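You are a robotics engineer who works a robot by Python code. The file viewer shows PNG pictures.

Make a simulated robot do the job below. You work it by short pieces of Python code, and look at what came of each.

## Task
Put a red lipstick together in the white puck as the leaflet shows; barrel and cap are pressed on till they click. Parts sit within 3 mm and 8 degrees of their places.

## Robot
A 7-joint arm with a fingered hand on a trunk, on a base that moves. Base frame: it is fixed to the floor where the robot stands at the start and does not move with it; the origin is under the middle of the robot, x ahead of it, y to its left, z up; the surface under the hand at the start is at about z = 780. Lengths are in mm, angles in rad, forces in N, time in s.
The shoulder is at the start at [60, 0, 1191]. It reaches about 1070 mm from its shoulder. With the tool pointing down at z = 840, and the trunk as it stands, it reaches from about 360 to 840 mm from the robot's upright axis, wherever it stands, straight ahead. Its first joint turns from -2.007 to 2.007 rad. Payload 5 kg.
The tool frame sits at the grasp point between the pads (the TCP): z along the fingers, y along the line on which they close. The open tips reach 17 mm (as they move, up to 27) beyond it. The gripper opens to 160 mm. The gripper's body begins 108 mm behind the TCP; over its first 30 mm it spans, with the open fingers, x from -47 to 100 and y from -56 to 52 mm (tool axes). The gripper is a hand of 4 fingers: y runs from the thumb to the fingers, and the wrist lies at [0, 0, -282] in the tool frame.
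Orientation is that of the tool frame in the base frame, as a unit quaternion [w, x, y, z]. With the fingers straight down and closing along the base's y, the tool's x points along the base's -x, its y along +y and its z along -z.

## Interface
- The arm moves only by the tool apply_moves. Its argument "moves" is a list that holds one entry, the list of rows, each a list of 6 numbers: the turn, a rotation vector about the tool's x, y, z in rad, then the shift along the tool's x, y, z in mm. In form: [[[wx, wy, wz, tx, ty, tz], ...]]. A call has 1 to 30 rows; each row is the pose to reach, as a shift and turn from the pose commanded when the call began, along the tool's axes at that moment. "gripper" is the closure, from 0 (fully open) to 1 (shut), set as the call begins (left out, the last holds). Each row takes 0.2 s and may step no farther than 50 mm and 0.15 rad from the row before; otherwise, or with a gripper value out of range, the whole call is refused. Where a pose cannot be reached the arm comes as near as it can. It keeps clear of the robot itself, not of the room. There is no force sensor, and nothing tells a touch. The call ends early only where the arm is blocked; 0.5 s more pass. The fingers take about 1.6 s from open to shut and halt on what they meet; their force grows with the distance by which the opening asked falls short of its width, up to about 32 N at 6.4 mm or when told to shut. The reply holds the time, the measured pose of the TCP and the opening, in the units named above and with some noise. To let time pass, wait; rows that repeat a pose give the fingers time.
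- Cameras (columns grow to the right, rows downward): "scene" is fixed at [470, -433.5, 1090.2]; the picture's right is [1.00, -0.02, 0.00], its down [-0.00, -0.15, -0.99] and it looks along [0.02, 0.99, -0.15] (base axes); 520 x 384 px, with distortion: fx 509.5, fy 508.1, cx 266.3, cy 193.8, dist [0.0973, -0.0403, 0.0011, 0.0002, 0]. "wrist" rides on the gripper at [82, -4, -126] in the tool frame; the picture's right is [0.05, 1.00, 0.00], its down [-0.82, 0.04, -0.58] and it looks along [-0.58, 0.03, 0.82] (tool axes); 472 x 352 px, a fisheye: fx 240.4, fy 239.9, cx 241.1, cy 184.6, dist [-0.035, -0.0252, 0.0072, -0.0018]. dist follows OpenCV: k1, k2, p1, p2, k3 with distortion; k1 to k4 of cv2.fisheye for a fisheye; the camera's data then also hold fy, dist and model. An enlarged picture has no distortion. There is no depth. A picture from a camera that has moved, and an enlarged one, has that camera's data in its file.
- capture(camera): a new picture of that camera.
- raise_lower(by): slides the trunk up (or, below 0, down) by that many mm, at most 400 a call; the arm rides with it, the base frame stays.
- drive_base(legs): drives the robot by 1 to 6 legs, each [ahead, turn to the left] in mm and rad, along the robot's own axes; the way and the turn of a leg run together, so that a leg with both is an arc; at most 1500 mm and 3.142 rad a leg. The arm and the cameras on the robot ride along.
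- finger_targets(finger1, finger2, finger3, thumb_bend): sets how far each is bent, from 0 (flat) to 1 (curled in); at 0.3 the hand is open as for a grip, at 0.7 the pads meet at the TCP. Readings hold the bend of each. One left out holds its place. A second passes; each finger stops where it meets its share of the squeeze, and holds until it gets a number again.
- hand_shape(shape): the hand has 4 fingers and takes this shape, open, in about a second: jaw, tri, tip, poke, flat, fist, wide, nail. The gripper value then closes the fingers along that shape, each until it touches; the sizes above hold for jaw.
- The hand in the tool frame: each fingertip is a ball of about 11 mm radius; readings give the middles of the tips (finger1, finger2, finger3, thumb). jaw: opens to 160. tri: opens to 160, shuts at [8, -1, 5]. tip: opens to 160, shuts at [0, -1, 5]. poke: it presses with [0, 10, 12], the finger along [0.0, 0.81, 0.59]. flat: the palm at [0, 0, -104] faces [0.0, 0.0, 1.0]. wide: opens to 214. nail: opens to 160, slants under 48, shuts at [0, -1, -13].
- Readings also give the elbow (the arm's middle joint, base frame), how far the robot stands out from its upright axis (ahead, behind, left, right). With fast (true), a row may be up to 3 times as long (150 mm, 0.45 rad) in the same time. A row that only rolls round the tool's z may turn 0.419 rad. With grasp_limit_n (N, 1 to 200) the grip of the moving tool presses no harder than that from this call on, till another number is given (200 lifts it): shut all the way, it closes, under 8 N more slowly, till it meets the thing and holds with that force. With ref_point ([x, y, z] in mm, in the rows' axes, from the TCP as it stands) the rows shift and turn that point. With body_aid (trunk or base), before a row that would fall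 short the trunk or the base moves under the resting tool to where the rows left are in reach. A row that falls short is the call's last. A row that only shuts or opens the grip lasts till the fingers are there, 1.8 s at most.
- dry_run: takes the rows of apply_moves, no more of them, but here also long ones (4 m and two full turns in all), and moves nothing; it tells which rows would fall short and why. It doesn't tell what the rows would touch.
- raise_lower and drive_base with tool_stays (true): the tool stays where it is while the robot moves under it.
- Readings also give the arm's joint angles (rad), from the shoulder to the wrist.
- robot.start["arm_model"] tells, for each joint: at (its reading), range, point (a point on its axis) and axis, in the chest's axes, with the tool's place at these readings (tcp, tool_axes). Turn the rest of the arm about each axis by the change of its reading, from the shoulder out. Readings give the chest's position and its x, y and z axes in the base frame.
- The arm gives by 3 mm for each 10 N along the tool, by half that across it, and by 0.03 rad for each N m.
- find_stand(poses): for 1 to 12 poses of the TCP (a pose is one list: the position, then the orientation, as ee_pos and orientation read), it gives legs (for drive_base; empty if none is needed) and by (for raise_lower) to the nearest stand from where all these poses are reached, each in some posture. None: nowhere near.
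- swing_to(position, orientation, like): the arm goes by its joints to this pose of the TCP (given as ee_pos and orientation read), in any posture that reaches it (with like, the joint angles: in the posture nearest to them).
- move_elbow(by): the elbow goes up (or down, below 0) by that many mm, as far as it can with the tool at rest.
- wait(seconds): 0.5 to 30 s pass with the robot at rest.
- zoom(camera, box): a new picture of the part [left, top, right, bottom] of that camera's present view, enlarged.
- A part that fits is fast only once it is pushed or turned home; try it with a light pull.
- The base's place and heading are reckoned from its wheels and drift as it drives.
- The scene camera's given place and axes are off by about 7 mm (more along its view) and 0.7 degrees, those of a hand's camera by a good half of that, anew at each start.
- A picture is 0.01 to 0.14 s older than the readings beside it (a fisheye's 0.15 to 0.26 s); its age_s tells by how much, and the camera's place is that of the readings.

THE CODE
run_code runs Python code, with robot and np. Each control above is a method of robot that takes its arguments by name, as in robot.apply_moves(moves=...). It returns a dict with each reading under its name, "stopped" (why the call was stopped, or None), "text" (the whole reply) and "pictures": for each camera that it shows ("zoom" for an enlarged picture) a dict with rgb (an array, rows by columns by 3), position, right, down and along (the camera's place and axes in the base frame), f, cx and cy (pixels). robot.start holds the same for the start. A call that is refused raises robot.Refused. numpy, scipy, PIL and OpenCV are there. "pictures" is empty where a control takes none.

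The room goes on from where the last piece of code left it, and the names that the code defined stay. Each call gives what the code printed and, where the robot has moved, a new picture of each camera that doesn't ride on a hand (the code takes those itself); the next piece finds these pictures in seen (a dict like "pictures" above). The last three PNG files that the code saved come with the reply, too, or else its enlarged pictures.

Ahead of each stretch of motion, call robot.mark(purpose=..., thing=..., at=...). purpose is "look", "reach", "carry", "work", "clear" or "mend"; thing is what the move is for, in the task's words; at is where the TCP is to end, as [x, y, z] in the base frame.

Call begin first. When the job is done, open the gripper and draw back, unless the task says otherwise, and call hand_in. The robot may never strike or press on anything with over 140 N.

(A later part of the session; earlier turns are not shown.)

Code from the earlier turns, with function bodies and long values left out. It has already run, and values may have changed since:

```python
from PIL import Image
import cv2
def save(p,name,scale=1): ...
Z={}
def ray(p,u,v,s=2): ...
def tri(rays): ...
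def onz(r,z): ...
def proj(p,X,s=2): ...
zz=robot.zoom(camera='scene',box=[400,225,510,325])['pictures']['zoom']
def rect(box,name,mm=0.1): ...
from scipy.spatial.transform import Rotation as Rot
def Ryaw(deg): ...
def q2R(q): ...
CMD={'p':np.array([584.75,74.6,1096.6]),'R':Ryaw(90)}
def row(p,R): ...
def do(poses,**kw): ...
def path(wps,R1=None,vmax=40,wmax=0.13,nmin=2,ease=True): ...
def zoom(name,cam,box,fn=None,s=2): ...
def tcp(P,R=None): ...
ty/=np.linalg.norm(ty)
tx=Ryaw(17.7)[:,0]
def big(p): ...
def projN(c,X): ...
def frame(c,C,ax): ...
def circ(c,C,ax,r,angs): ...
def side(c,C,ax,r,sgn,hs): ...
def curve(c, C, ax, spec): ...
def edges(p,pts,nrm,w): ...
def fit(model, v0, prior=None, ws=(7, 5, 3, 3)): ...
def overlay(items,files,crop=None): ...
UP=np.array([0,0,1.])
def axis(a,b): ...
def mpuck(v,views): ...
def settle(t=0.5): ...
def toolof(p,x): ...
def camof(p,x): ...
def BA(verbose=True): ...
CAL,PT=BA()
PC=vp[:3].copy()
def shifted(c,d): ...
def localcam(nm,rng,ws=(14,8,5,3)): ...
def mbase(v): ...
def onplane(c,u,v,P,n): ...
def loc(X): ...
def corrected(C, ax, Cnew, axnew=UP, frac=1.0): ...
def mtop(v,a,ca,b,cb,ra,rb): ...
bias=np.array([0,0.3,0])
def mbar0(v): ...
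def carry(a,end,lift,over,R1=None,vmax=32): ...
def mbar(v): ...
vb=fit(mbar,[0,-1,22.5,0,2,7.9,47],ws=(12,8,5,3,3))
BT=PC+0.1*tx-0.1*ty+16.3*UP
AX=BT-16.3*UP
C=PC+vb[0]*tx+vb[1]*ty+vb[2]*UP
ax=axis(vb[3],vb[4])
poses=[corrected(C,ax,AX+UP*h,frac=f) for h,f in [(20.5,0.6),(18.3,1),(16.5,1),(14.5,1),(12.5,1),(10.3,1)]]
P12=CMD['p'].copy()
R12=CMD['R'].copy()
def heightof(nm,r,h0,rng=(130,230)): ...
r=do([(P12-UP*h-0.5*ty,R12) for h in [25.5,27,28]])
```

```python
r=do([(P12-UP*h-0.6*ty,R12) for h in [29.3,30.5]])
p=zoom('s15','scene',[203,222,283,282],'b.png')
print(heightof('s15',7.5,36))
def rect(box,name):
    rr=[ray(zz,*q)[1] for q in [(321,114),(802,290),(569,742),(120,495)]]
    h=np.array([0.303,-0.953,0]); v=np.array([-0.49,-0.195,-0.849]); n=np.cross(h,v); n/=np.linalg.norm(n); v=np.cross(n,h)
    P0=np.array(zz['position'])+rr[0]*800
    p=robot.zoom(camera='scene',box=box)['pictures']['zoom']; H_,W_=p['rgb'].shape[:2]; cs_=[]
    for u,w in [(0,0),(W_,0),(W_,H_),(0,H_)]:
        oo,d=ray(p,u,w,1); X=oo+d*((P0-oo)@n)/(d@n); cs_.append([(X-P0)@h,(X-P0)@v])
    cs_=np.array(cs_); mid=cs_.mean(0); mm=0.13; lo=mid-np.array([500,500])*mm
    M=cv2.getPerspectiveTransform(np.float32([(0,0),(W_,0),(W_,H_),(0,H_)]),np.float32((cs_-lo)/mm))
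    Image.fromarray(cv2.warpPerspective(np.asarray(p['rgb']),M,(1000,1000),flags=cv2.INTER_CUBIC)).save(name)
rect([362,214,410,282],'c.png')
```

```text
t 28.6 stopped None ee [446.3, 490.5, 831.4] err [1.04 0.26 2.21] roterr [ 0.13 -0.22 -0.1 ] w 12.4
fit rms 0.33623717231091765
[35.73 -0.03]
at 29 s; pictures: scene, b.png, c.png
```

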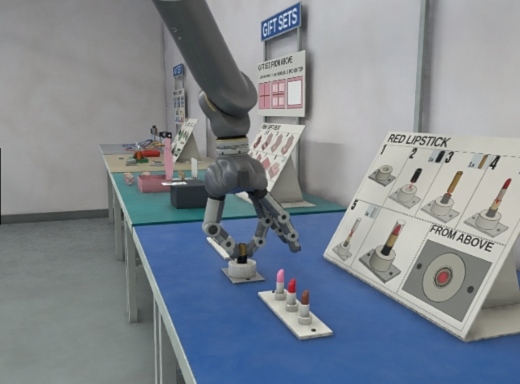

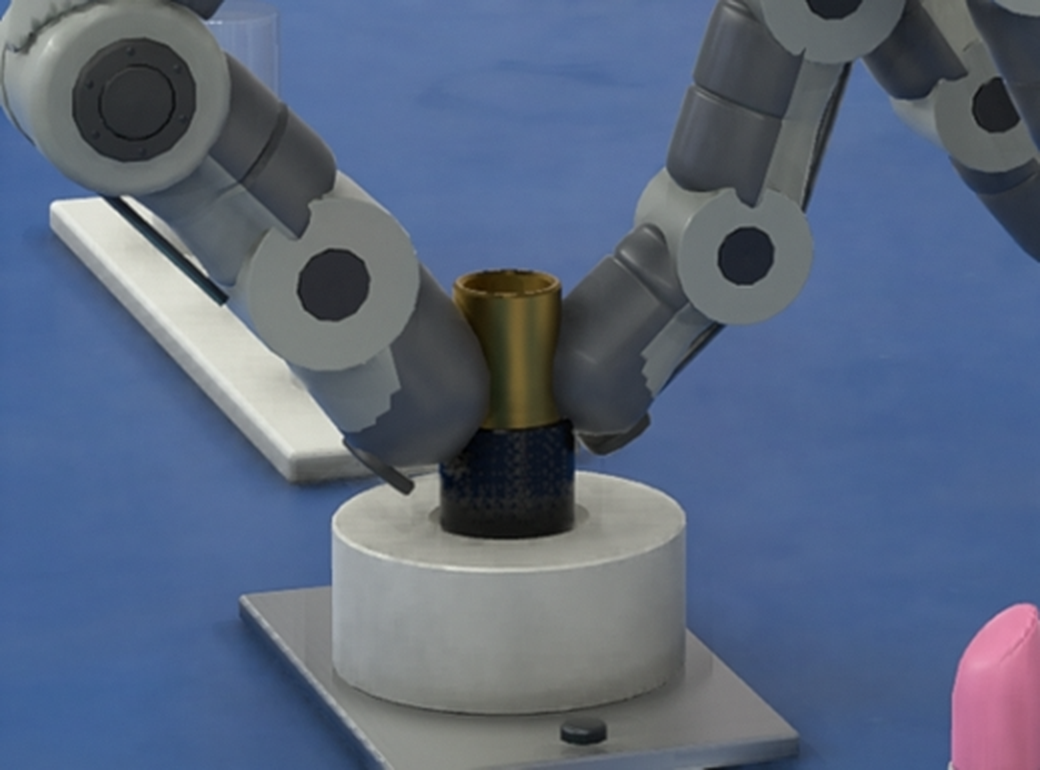

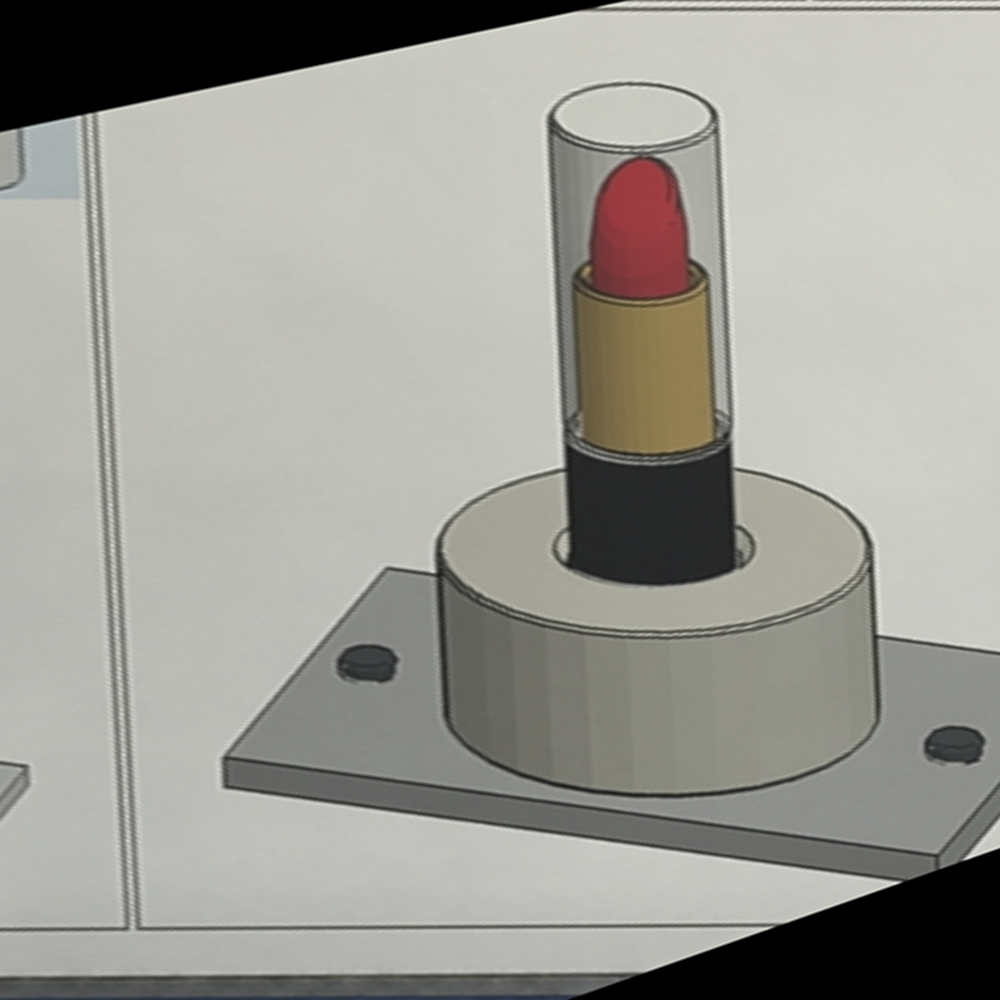

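```python
P15=CMD['p'].copy()
robot.mark(purpose='work',thing='gold barrel',at=list(map(float,P15+6.5*UP)))
r=do([(P15+UP*h,R12) for h in [2.5,5,6.5]])
p=zoom('s16','scene',[203,222,283,282],'b.png')
print(heightof('s16',7.5,39))
```

```text
t 29.5 stopped None ee [446.4, 490.7, 835.0] err [ 1.14  0.46 -0.69] roterr [ 0.13 -0.22 -0.1 ] w 12.0
fit rms 0.3105024655678
[39.04 -0.19]
at 30 s; pictures: scene, b.png
```

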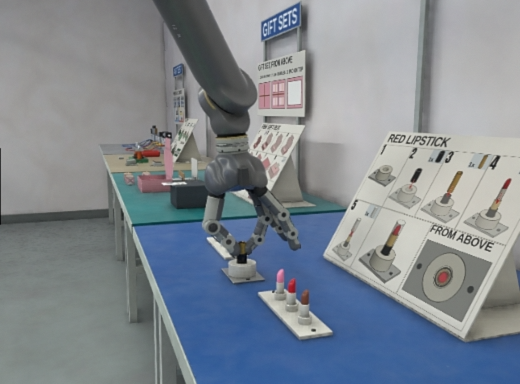

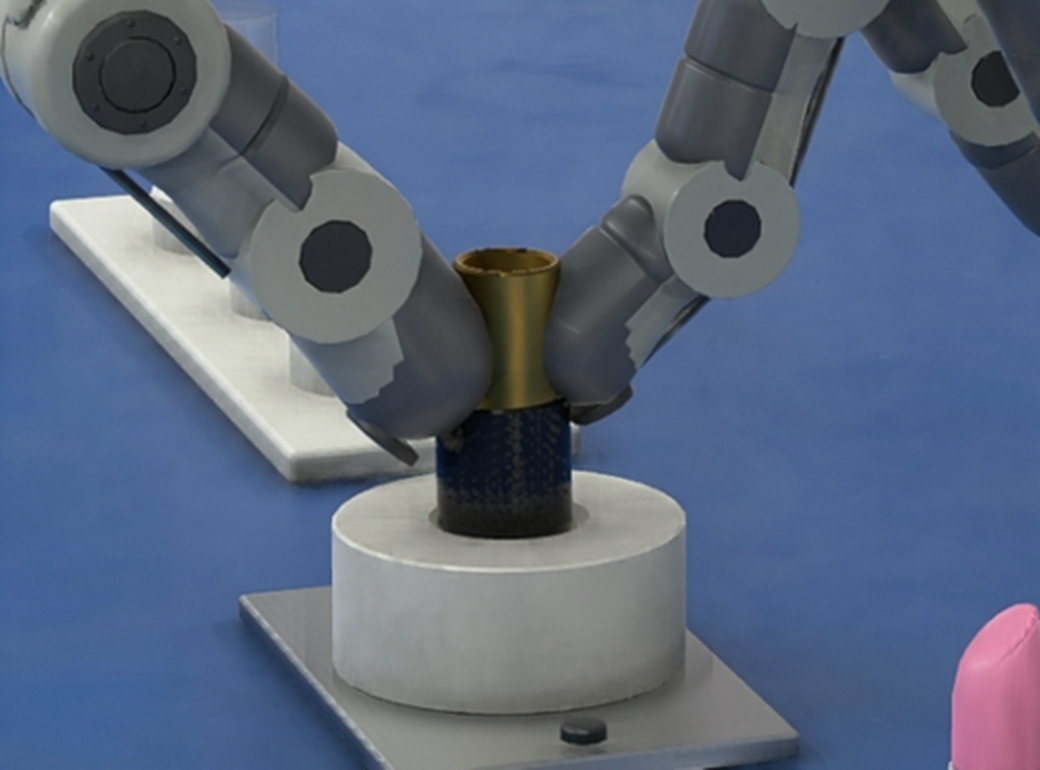

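```python
r=do([(P15+UP*h+0.3*ty,R12) for h in [4.2,3.0]])
robot.mark(purpose='clear',thing='gold barrel',at=list(map(float,CMD['p'])))
r=do([(CMD['p'],CMD['R'])],gripper=0.8)
p=zoom('s17','scene',[203,222,283,282])
p=zoom('w17','wrist',[185,105,295,215])
print(heightof('s17',7.5,36))
p=zoom('sb','scene',[251,262,331,322])
cb=camof(Z['sb'],CAL); c1=camof(Z['w1b'],CAL); c6=camof(Z['w6b'],CAL)
X=tri([ray(camof(Z['bul'],CAL),492,296),ray(c1,434,618),ray(c6,471,565)]); print(X)
def mcup(v):
    C=v[:3]; r=v[3]
    return [('sb',cb,C,UP,s) for s in [('c',0,r-0.4,-55,55),('s',r,1,-14,-2),('s',r,-1,-14,-2)]]+[('w1b',c1,C,UP,s) for s in [('c',0,r-0.4,-55,55),('s',r,1,-14,-2),('s',r,-1,-14,-2)]]+[('w6b',c6,C,UP,s) for s in [('c',0,r-0.4,-55,55),('s',r,1,-9,-2)]]
vc=fit(mcup,np.r_[X[0],6.1]); print(vc)
print('ring top',onplane(camof(Z['bul'],CAL),491,399,vc[:3],np.array([0,1,0])),'tip',onplane(camof(Z['bul'],CAL),515,170,vc[:3]+4*ty,np.array([0,1,0])))
overlay(mcup(vc),{'sb':'a.png','w1b':'b.png'}); save(Z['s17'],'c.png',2)
```

```text
t 30.2 stopped None ee [446.9, 491.6, 832.4] err [1.36 1.27 0.21] roterr [ 0.13 -0.22 -0.1 ] w 12.0
t 31.7 stopped None ee [444.3, 491.1, 832.1] err [-1.24  0.77 -0.09] roterr [ 0.17  0.04 -0.03] w 32.4
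fit rms 0.20166008024285323
[36.09 -0.03]
(array([526.33, 306.46, 815.22]), [0.0, 0.1, 0.1])
fit rms 0.9189508618804552
[526.26 306.85 815.67   6.15]
ring top [526.33 306.85 797.05] tip [530.14 308.07 836.6 ]
at 32 s; pictures: scene, a.png, b.png, c.png
```

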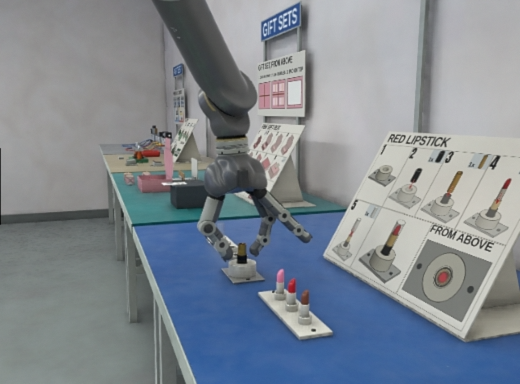

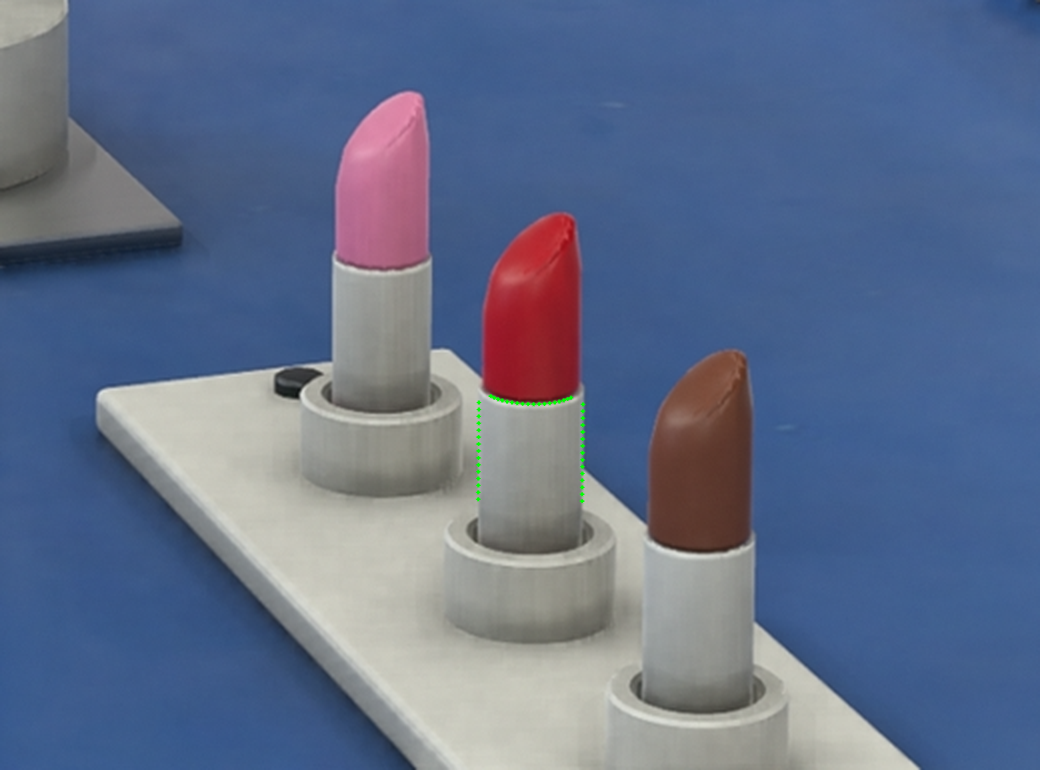

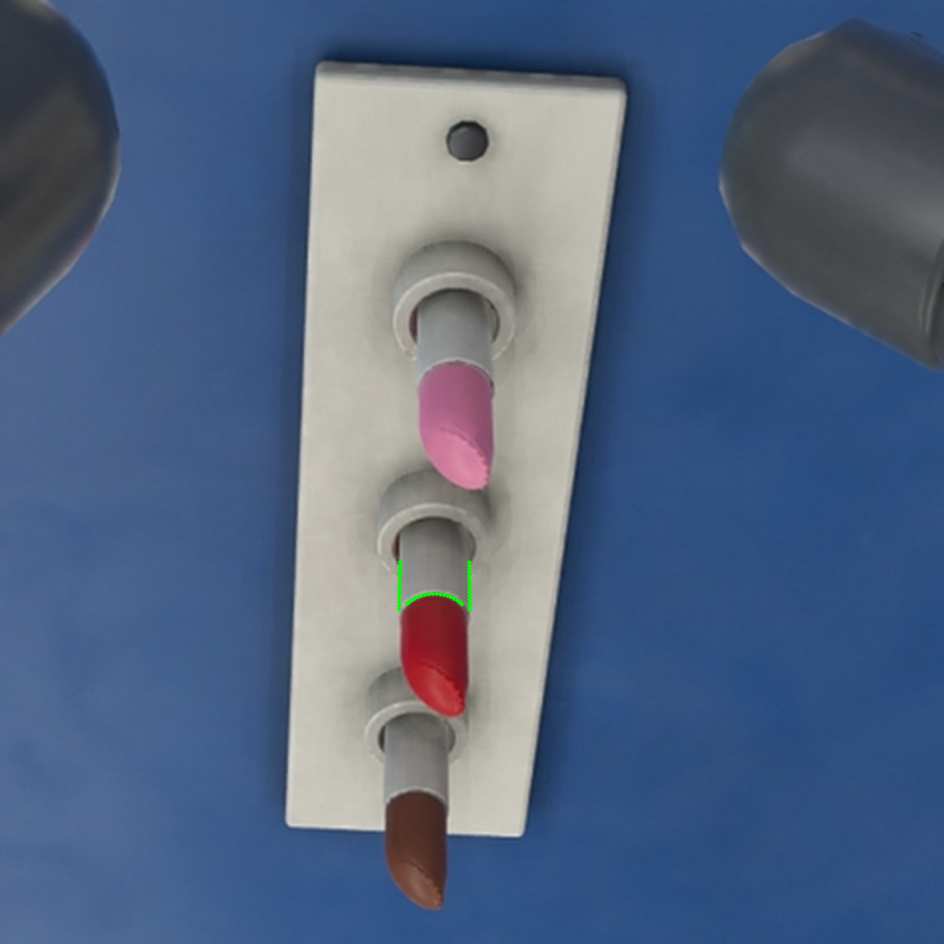

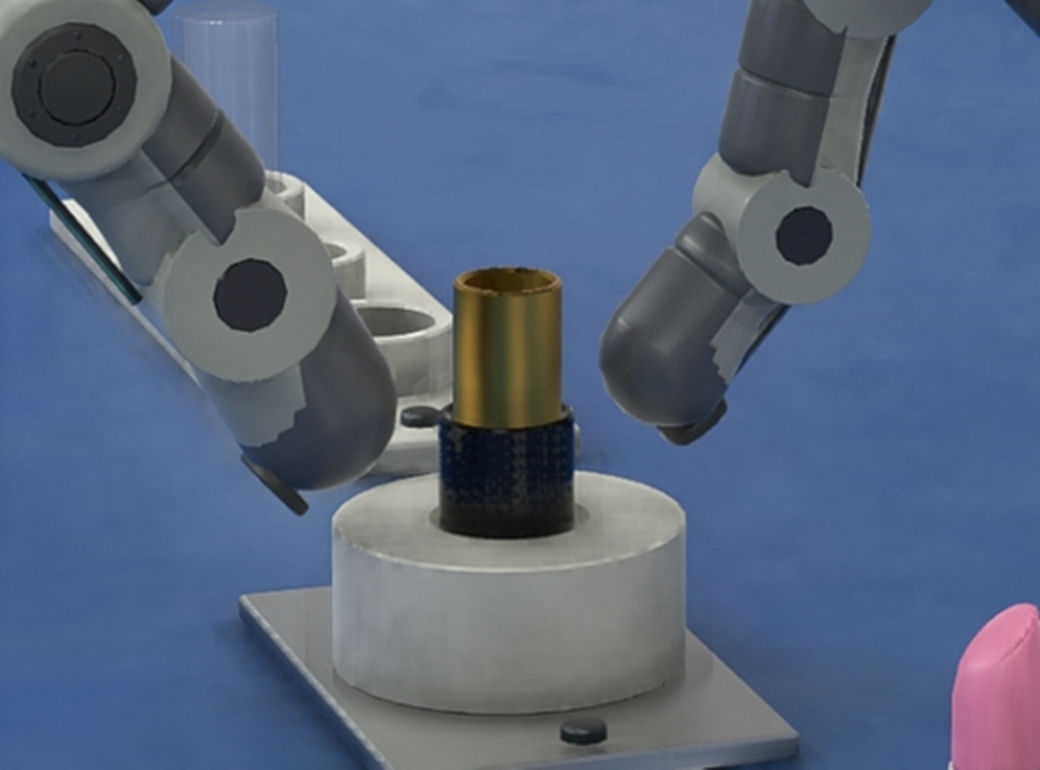

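```python
Rb=Ryaw(17.7)@Rot.from_rotvec([np.radians(-4.3),0,0]).as_matrix()
PIN=np.array([-0.2,0.9,5.2])
G=np.array([vc[0],vc[1],811.0]); end=tcp(G,Rb)-bias
robot.mark(purpose='reach',thing='red bullet',at=list(map(float,end)))
a=CMD['p'].copy()
m1=a+(end-a)*0.06; m1[2]=a[2]+20
m2=a+(end-a)*0.45; m2[2]=872
m3=a+(end-a)*0.92; m3[2]=end[2]+38
m4=end+[0,0,14]
poses=path([m1,m2,m3,m4,end+[0,0,2.5]],Rb,vmax=32)+[(end,Rb)]
print(np.array([q[0] for q in poses]))
r=do(poses,gripper=0.82); settle()
p=zoom('w18','wrist',[185,110,295,220],'a.png')
p=zoom('s18','scene',[251,262,331,322],'b.png')
cs=camof(Z['s18'],CAL); cw=camof(Z['w18'],CAL)
def mcup2(v):
    C=v[:3]; r=v[3]
    return [(n,c,C,UP,s) for n,c in [('s18',cs),('w18',cw)] for s in [('c',0,r-0.4,-55,55),('s',r,1,-14,-2),('s',r,-1,-14,-2)]]
vc2=fit(mcup2,vc,ws=(12,7,4,3)); print(vc2)
ee,Rm=toolof(Z['w18'],CAL); print('in tool',Rm.T@(vc2[:3]-4.5*UP-ee))
overlay(mcup2(vc2),{'s18':'b.png','w18':'a.png'})
```

```text
[[447.85 484.98 844.69]
 [454.13 470.45 857.49]
 [463.87 447.88 866.01]
 [475.39 421.19 871.21]
 [487.78 392.49 871.43]
 [500.1  363.96 867.75]
 [511.51 337.54 861.09]
 [520.76 316.1  850.06]
 [524.89 306.53 832.41]
 [524.97 306.35 818.62]
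 [524.97 306.35 816.12]]
t 34.3 stopped None ee [524.2, 306.8, 816.3] err [-0.77  0.45  0.18] roterr [ 0.33 -0.08 -0.03] w 28.6
t 34.8 ee [524.2, 306.8, 816.3] err [-0.77  0.45  0.18] w 28.6 [0.02, 0.63, 0.02, 0.62] [[29.8, 124.6, -15.9], [-0.3, 24.3, 6.0], [-30.2, 123.1, -12.9], [-0.2, -26.9, 4.1]]
fit rms 1.2546007960912637
[526.59 307.86 815.36   6.05]
in tool [0.6  1.88 5.51]
at 35 s; pictures: scene, b.png, a.png
```

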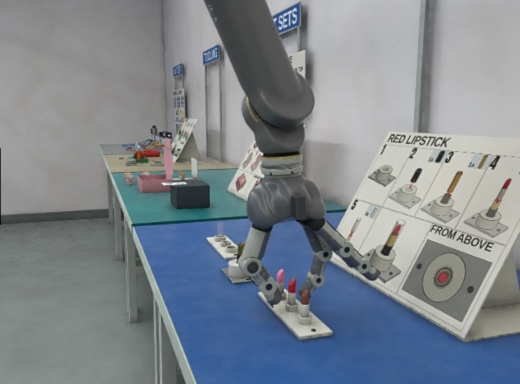

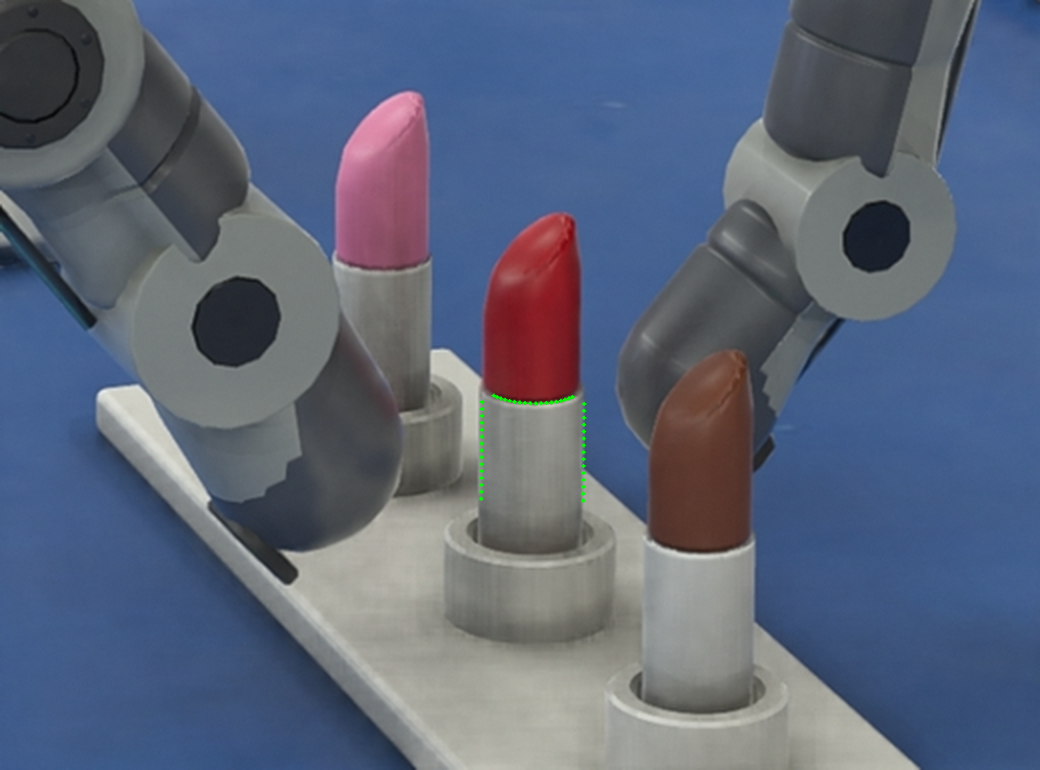

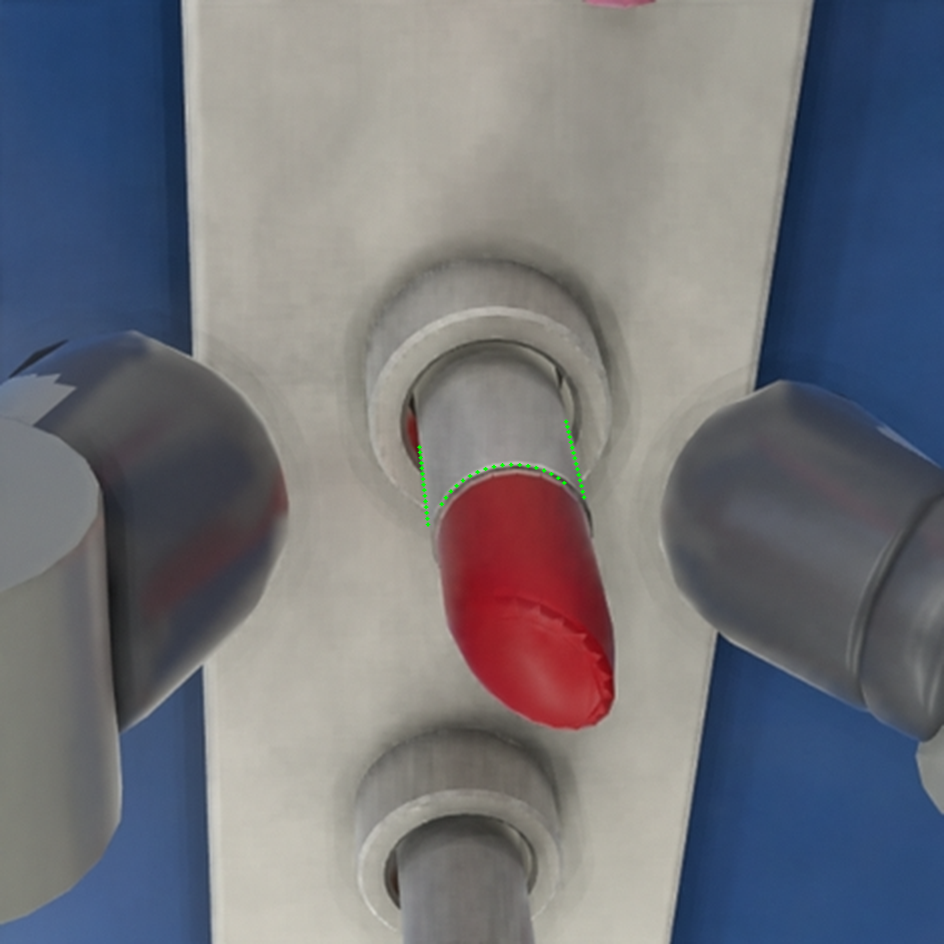

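```python
r=do([(CMD['p']+0.3*tx+0.7*ty-1.0*UP,Rb)])
r=do([(CMD['p'],Rb)],gripper=1.0,grasp_limit_n=7)
print(r['fingertips'],r['bend'])
p=zoom('w19','wrist',[185,110,295,220],'a.png')
p=zoom('s19','scene',[251,262,331,322],'b.png')
```

```text
t 35.2 stopped None ee [524.9, 306.8, 815.8] err [-0.65 -0.05  0.68] roterr [ 0.33 -0.08 -0.03] w 28.6
t 36.9 stopped None ee [525.0, 306.8, 815.9] err [-0.55 -0.05  0.78] roterr [ 0.33 -0.08 -0.03] w 10.5
[[29.6, 111.8, -5.5], [0.0, 12.5, 6.2], [-30.0, 108.6, -2.1], [0.2, -18.4, 3.6]] [0.12, 0.69, 0.14, 0.66]
at 37 s; pictures: scene, a.png, b.png
```

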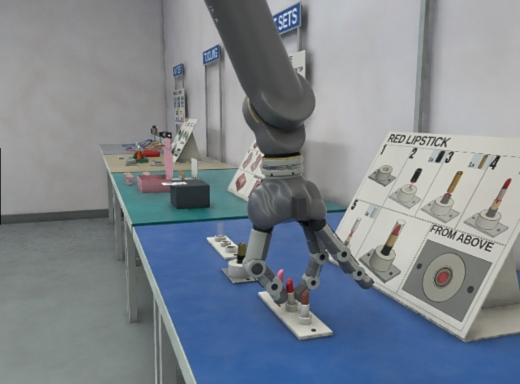

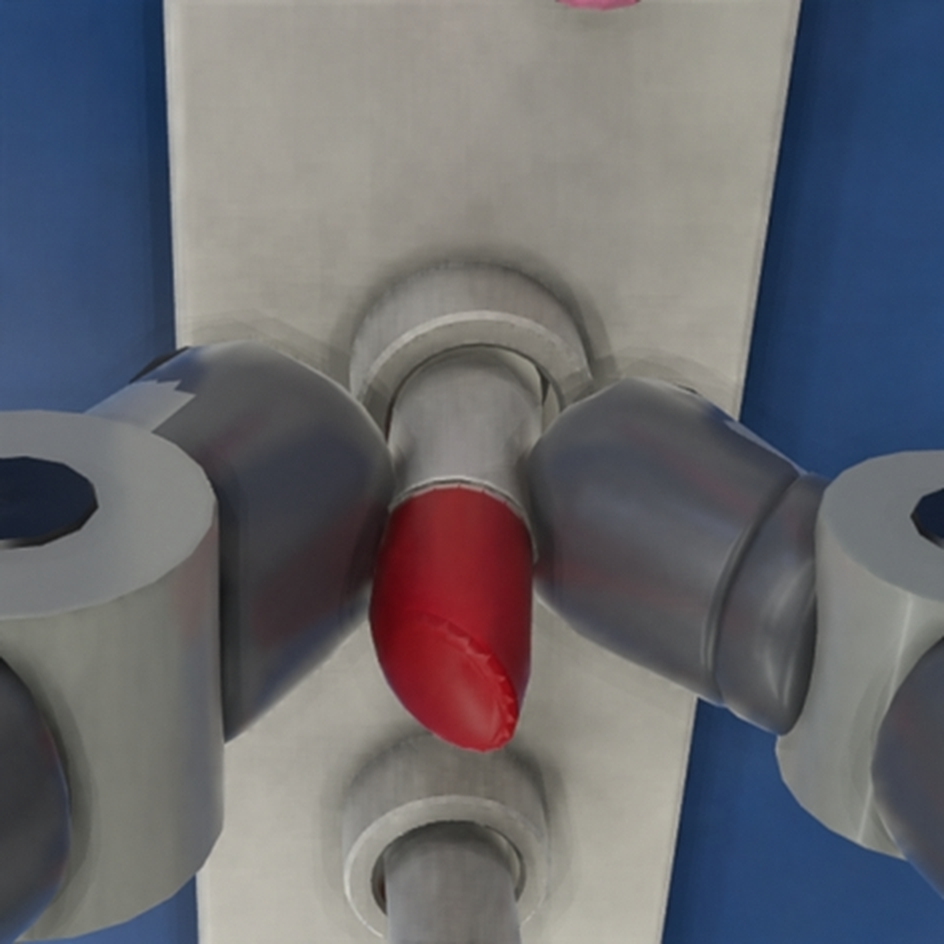

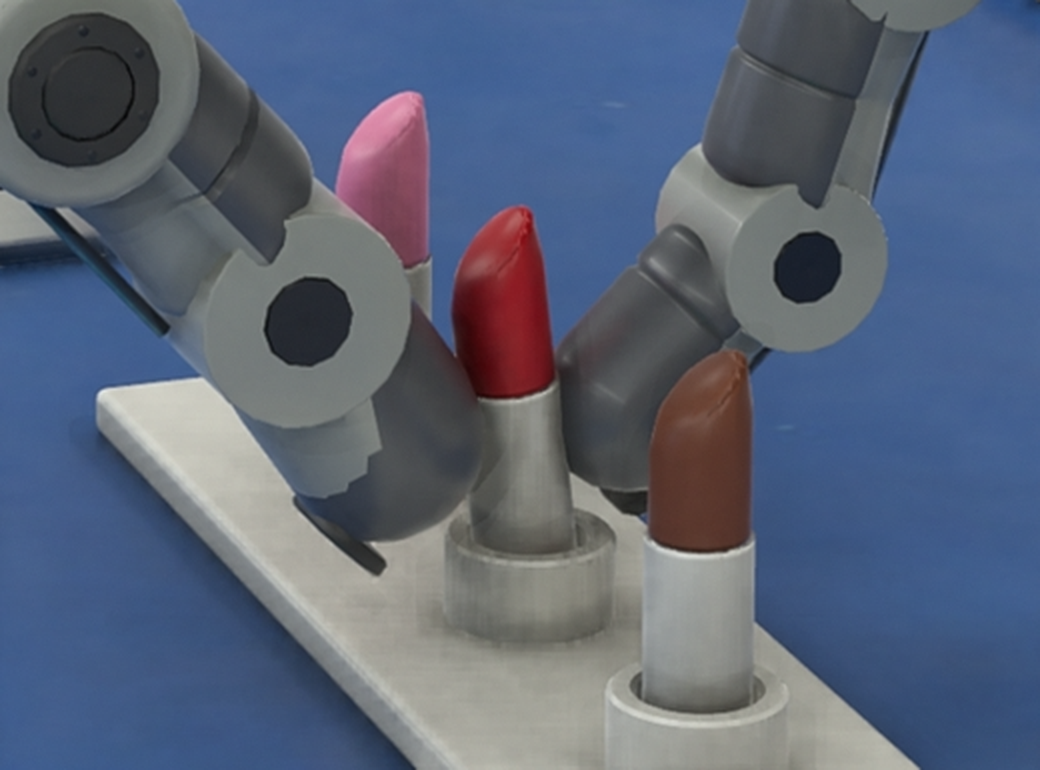

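```python
cs=camof(Z['s19'],CAL); cw=camof(Z['w19'],CAL)
def mcup3(v):
    C=v[:3]; ax=axis(v[3],v[4]); r=6.15
    return [('s19',cs,C,ax,s) for s in [('c',0,5.8,-40,55),('s',r,1,-17,-11),('s',r,-1,-17,-14),('s',5.75,1,5,13),('s',5.75,-1,6,11)]]+[('w19',cw,C,ax,s) for s in [('c',0,5.8,-50,50),('s',r,1,-22,-17),('s',r,-1,-22,-17)]]
vc3=fit(mcup3,np.r_[vc2[:3]-2.9*ty-0.3*tx+0.3*UP,0,-6],prior=lambda v:[v[3]/1.0],ws=(10,6,4,3)); print(vc3, vc3[:3]-26*axis(*vc3[3:]))
overlay(mcup3(vc3),{'s19':'b.png','w19':'a.png'})
```

```text
fit rms 0.8600797355298317
[523.47 306.55 816.61   0.59  -6.4 ] [526.31 307.18 790.78]
at 37 s; pictures: b.png, a.png
```

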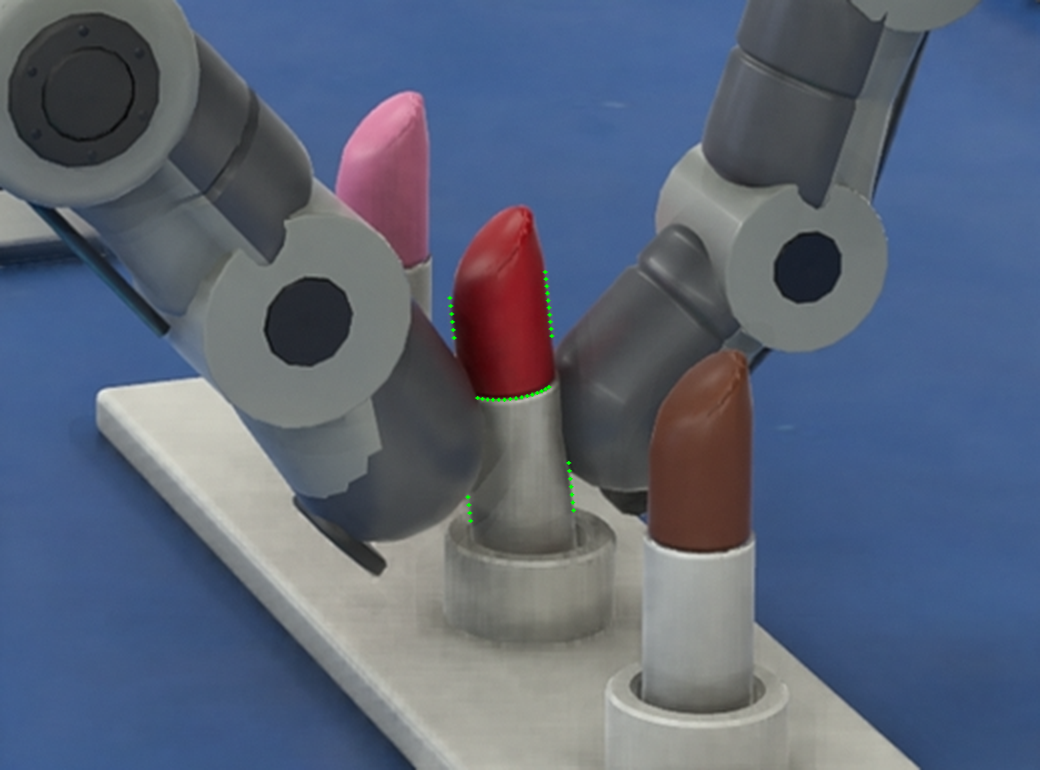

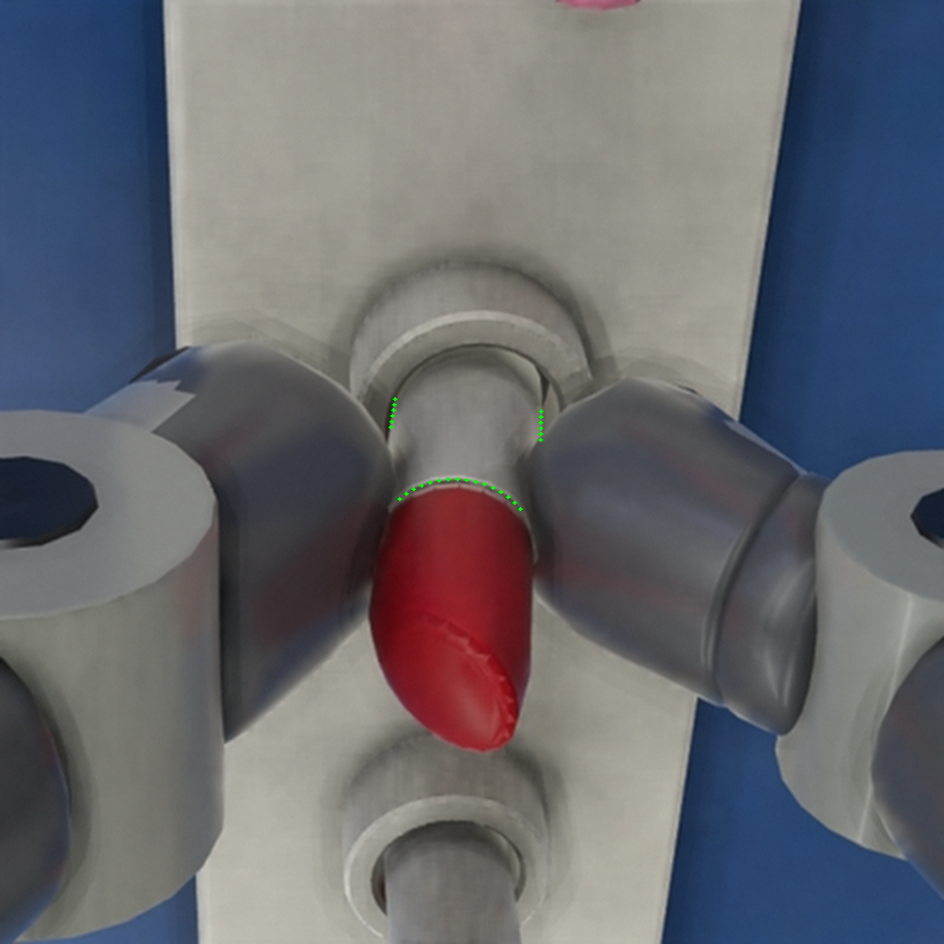

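```python
ax=axis(0,vc3[4]); Cb=vc3[:3]-26*axis(*vc3[3:])
AX=PC+0.1*tx-0.1*ty
end,R1=corrected(Cb,ax,AX+41.2*UP)
robot.mark(purpose='carry',thing='red bullet',at=list(map(float,end-18*UP)))
a=CMD['p'].copy(); R0=CMD['R']
poses=[(a+np.array([0,0,h])+d*(end-a)*[1,1,0],R0) for h,d in [(4,0),(12,0),(26,0),(44,0.03)]]
CMD['p']=poses[-1][0]
m1=a+(end-a)*0.16; m1[2]=a[2]+60
m2=a+(end-a)*0.55; m2[2]=end[2]+10
m3=a+(end-a)*0.9; m3[2]=end[2]+6
poses+=path([m1,m2,m3,end+[0,0,1]],R1,vmax=30)+[(end,R1)]; CMD['p']=a
print(np.array([q[0] for q in poses]))
r=do(poses); settle()
p=zoom('w20','wrist',[185,90,295,200],'a.png')
p=zoom('s20','scene',[203,210,283,270],'b.png')
p=zoom('w20b','wrist',[200,125,280,205],'c.png')
p=zoom('s20p','scene',[203,222,283,282])
```

```text
[[525.55 306.85 819.12]
 [525.55 306.85 827.12]
 [525.55 306.85 841.12]
 [523.24 312.4  859.12]
 [519.31 321.87 867.16]
 [512.44 338.39 875.54]
 [503.01 361.1  879.48]
 [492.36 386.74 882.1 ]
 [481.29 413.38 882.82]
 [470.6  439.12 881.88]
 [461.06 462.06 880.05]
 [453.48 480.32 877.47]
 [448.68 491.88 873.84]
 [448.68 491.88 872.84]]
t 40.1 stopped None ee [449.8, 492.6, 872.3] err [ 1.12  0.72 -0.54] roterr [ 0.09 -0.03  0.28] w 10.5
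t 40.6 ee [449.9, 492.6, 872.3] err [ 1.22  0.72 -0.54] w 10.5 [0.27, 0.69, 0.19, 0.66] [[30.3, 94.9, 3.4], [0.0, 12.5, 6.2], [-29.8, 101.4, 2.3], [0.2, -18.4, 3.6]]
at 41 s; pictures: scene, a.png, b.png, c.png
```

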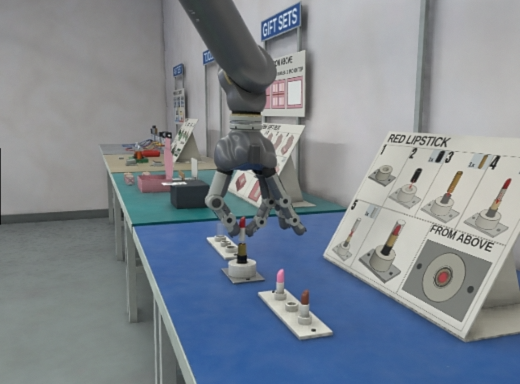

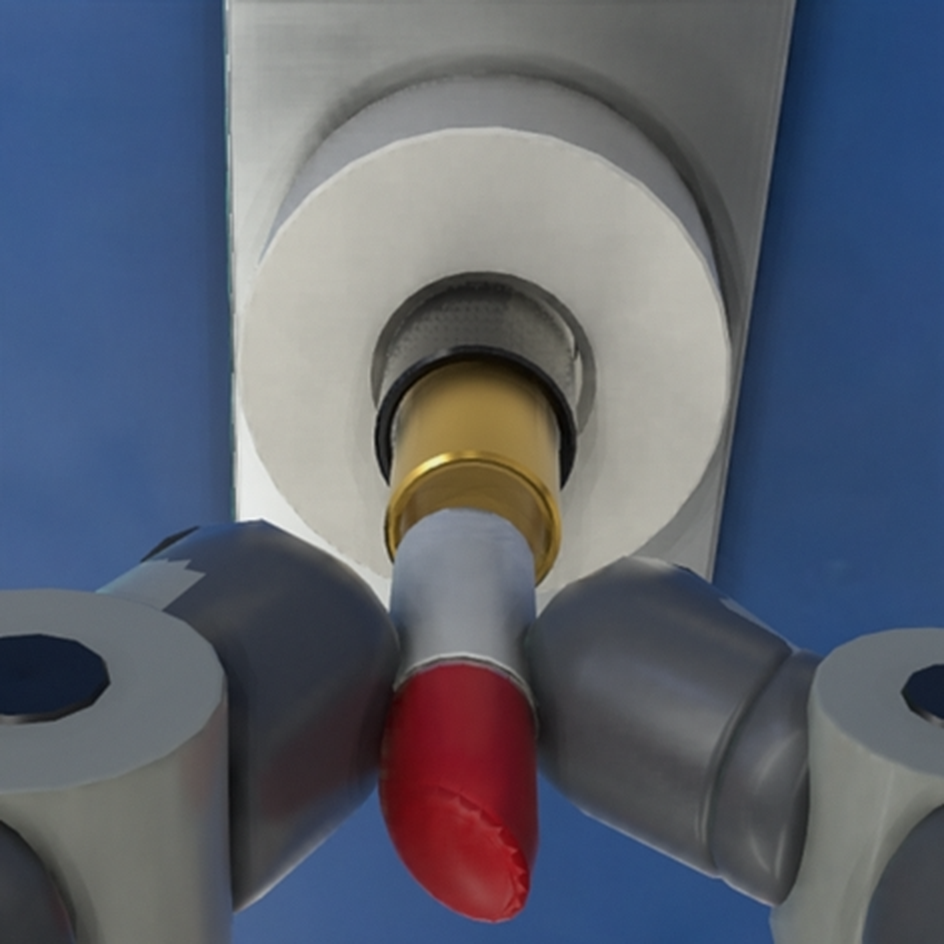

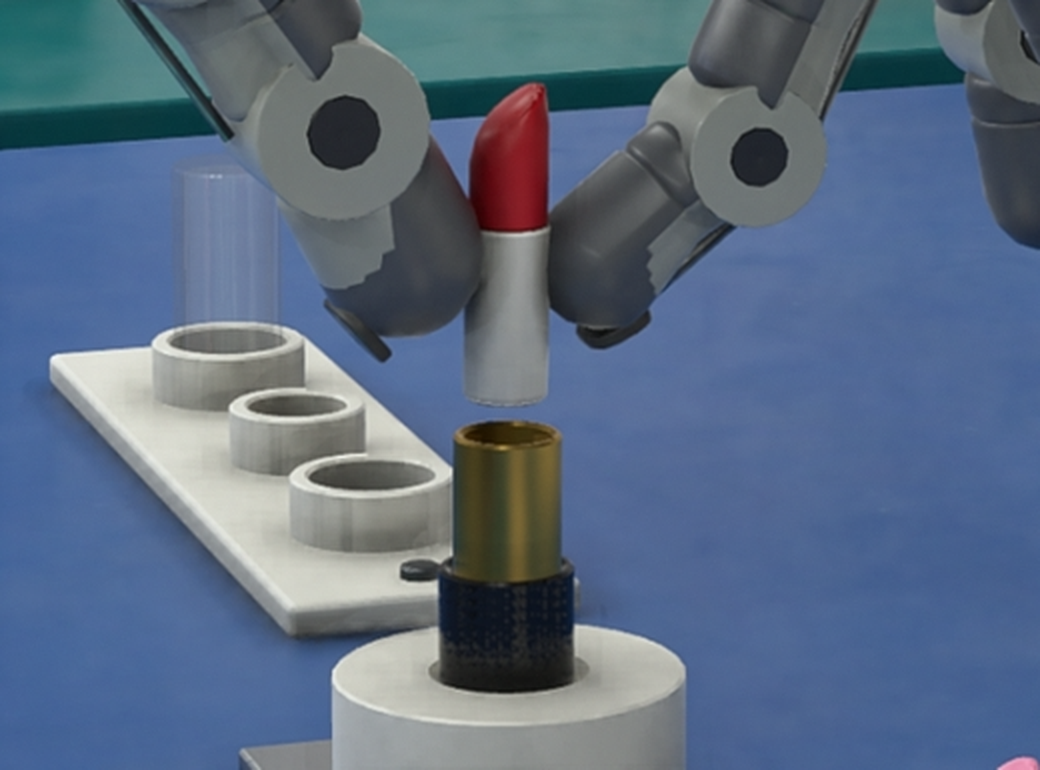

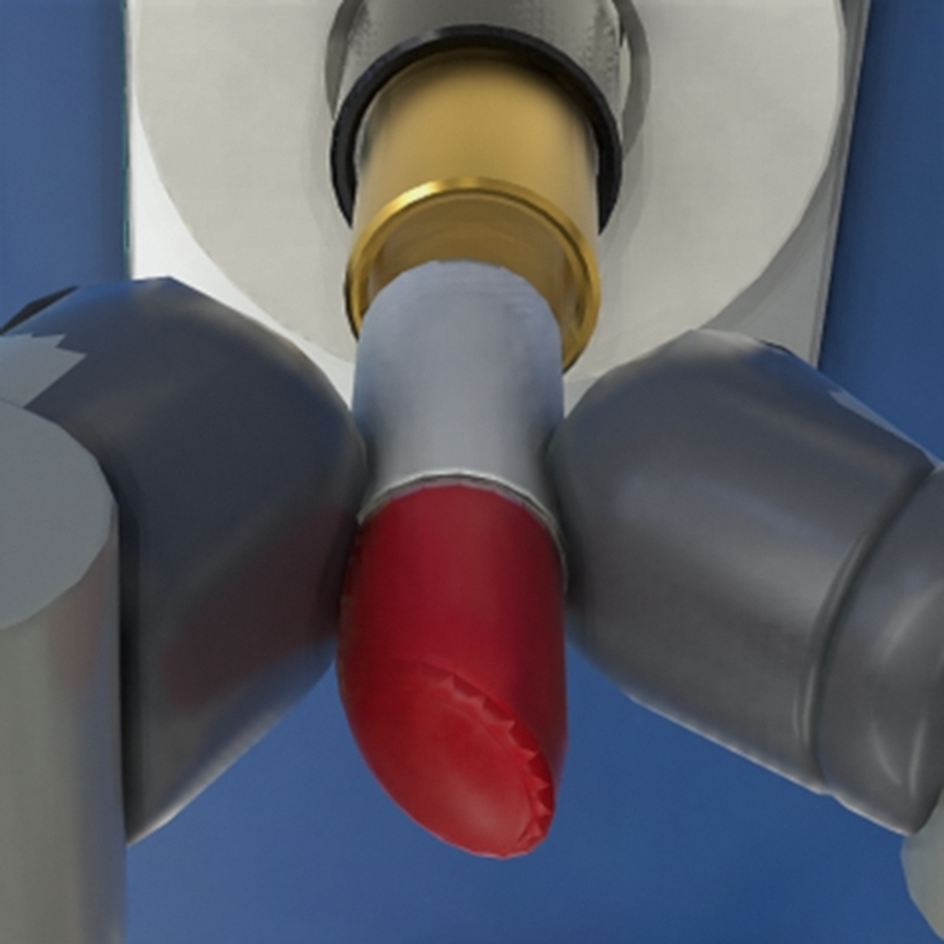

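```python
cs=localcam('s20',[(-100,100)]); cw=localcam('w20',[(-120,120)])
def mmouth(v):
    C=PC+v[0]*tx+v[1]*ty+v[2]*UP
    return [('s20',cs,C,UP,s) for s in [('c',-0.1,7.5,120,240),('s',7.9,1,-14,-2),('s',7.9,-1,-14,-2)]]+[('w20',cw,C,UP,s) for s in [('c',-0.5,7.9,70,110),('c',-0.5,7.9,-110,-70),('c',-0.5,7.9,-60,60)]]
vm=fit(mmouth,[0,0,36],ws=(5,3,3)); print('mouth',vm)
def mbul(v):
    C=PC+v[0]*tx+v[1]*ty+v[2]*UP; ax=axis(v[3],v[4]); r=v[5]; L=v[6]
    return [('s20',cs,C,ax,s) for s in [('c',0.1,r-0.4,-50,50),('s',r,1,2,12),('s',r,-1,2,12),('c',L,5.75,-40,55),('s',5.7,1,L+5,L+13),('s',5.7,-1,L+6,L+10)]]+\
           [('w20',cw,C,ax,s) for s in [('c',0.4,r,-70,70),('s',r,1,2,9),('s',r,-1,2,9),('c',L,5.75,-50,50)]]
vb=fit(mbul,[-0.5,-0.3,41.5,0,1.5,6.15,26.3],ws=(10,6,4,3,3)); print(vb)
overlay(mbul(vb)+mmouth(vm),{'s20':'a.png','w20':'b.png'})
for nm,q in [('thumb nail',(385,362)),('finger nail tip',(577,335)),('finger nail low',(600,349))]: print(nm,loc(onplane(cs,*q,PC,tx)))
```

```text
fit rms 0.26555513644045425
s20 shift [ 0.07 -0.04 -0.01]
fit rms 0.8236885658169502
w20 shift [-0.64  0.95 -0.04]
fit rms 1.1599917384016054
mouth [-0.09 -0.01 36.24]
Traceback (most recent call last):
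  File "code41", line 10, in <module>
    vb=fit(mbul,[-0.5,-0.3,41.5,0,1.5,6.15,26.3],ws=(10,6,4,3,3)); print(vb)
  File "code17", line 46, in fit
    sol=least_squares(res,v,loss='soft_l1',f_scale=1.0); v=sol.x
  File "code17", line 43, in res
    r=[((curve(c,C,ax,sp)[0]-e)*n).sum(1)*wt for (nm,c,C,ax,sp),(e,n,wt) in zip(model(u),T)]
         ~~~~~~~~~~~~~~~~~~~^~
ValueError: operands could not be broadcast together with shapes (10,2) (9,2)
at 41 s; pictures: none, as the robot has not moved
```

```python
def mbul(v):
    C=PC+v[0]*tx+v[1]*ty+v[2]*UP; ax=axis(v[3],v[4]); r=v[5]; L=v[6]
    return [('s20',cs,C,ax,s) for s in [('c',0.1,r-0.4,-50,50),('s',r,1,2,12),('s',r,-1,2,12),('c',L,5.75,-40,55),('s',5.7,1,31,39),('s',5.7,-1,32,36)]]+\
           [('w20',cw,C,ax,s) for s in [('c',0.4,r,-70,70),('s',r,1,2,9),('s',r,-1,2,9),('c',L,5.75,-50,50)]]
vb=fit(mbul,[-0.5,-0.3,41.5,0,1.5,6.15,26.3],ws=(10,6,4,3,3)); print(vb)
overlay(mbul(vb)+mmouth(vm),{'s20':'a.png','w20':'b.png'})
for nm,q in [('thumb nail',(385,362)),('finger nail tip',(577,335)),('finger nail low',(600,349))]: print(nm,loc(onplane(cs,*q,PC,tx)))
```

```text
fit rms 0.48242143861461123
[-0.6  -0.29 41.81  0.99  1.6   6.16 25.63]
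thumb nail [  0.   -18.23  48.4 ]
finger nail tip [ 0.   10.84 50.02]
finger nail low [ 0.   14.35 47.63]
at 41 s; pictures: a.png, b.png
```

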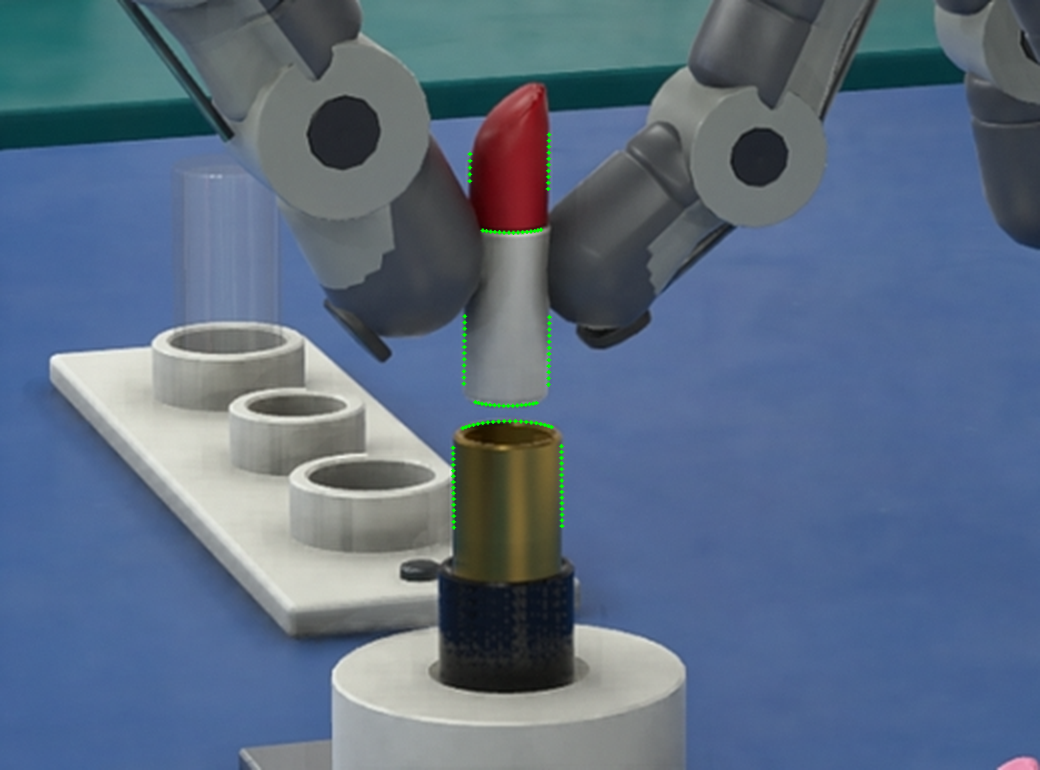

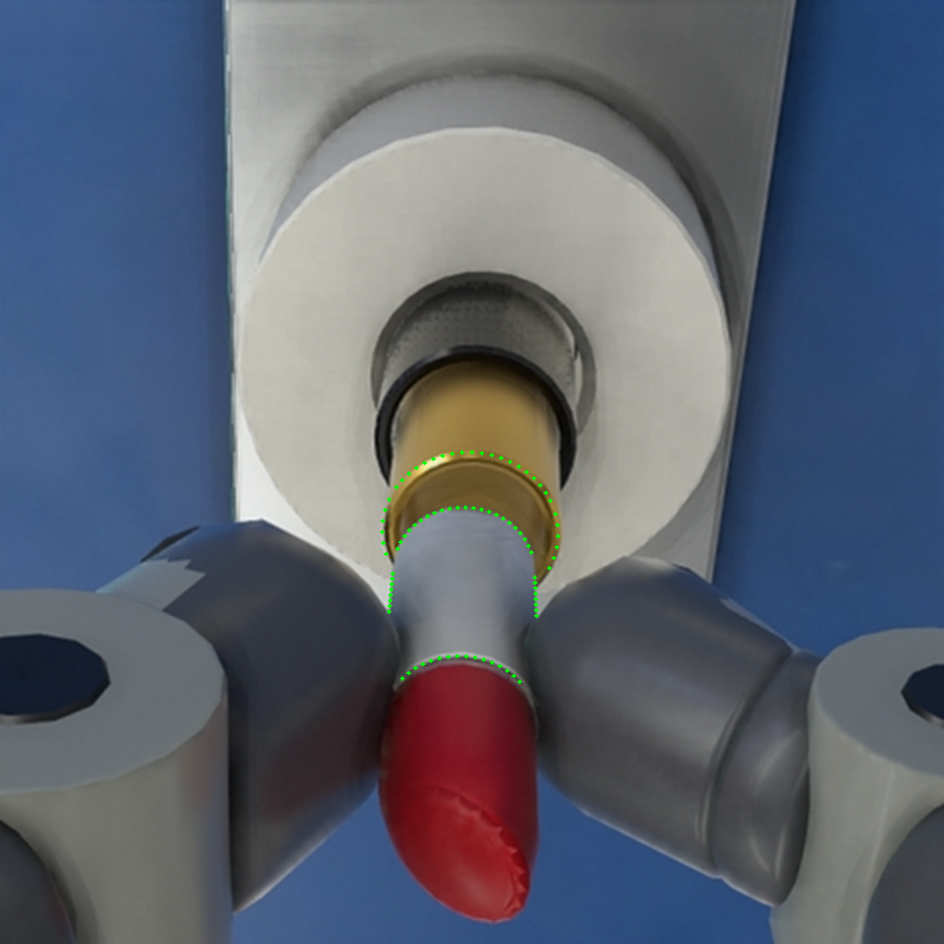

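```python
AX=PC+0.05*tx+0.03*ty
C=PC+vb[0]*tx+vb[1]*ty+vb[2]*UP; ax=axis(0.4,vb[4])
poses=[corrected(C,ax,AX+UP*h,frac=f) for h,f in [(40,0.6),(38,1),(36.3,1),(34.5,1),(32,1),(28.5,1),(25.5,1)]]
robot.mark(purpose='carry',thing='red bullet',at=list(map(float,poses[-1][0])))
r=do(poses)
p=zoom('w21','wrist',[185,105,295,215],'a.png')
p=zoom('s21','scene',[203,215,283,275],'b.png')
```

```text
t 42.3 stopped None ee [448.4, 492.2, 857.5] err [ 0.2  -0.04  0.91] roterr [ 0.01 -0.06 -0.14] w 10.5
at 42 s; pictures: scene, a.png, b.png
```

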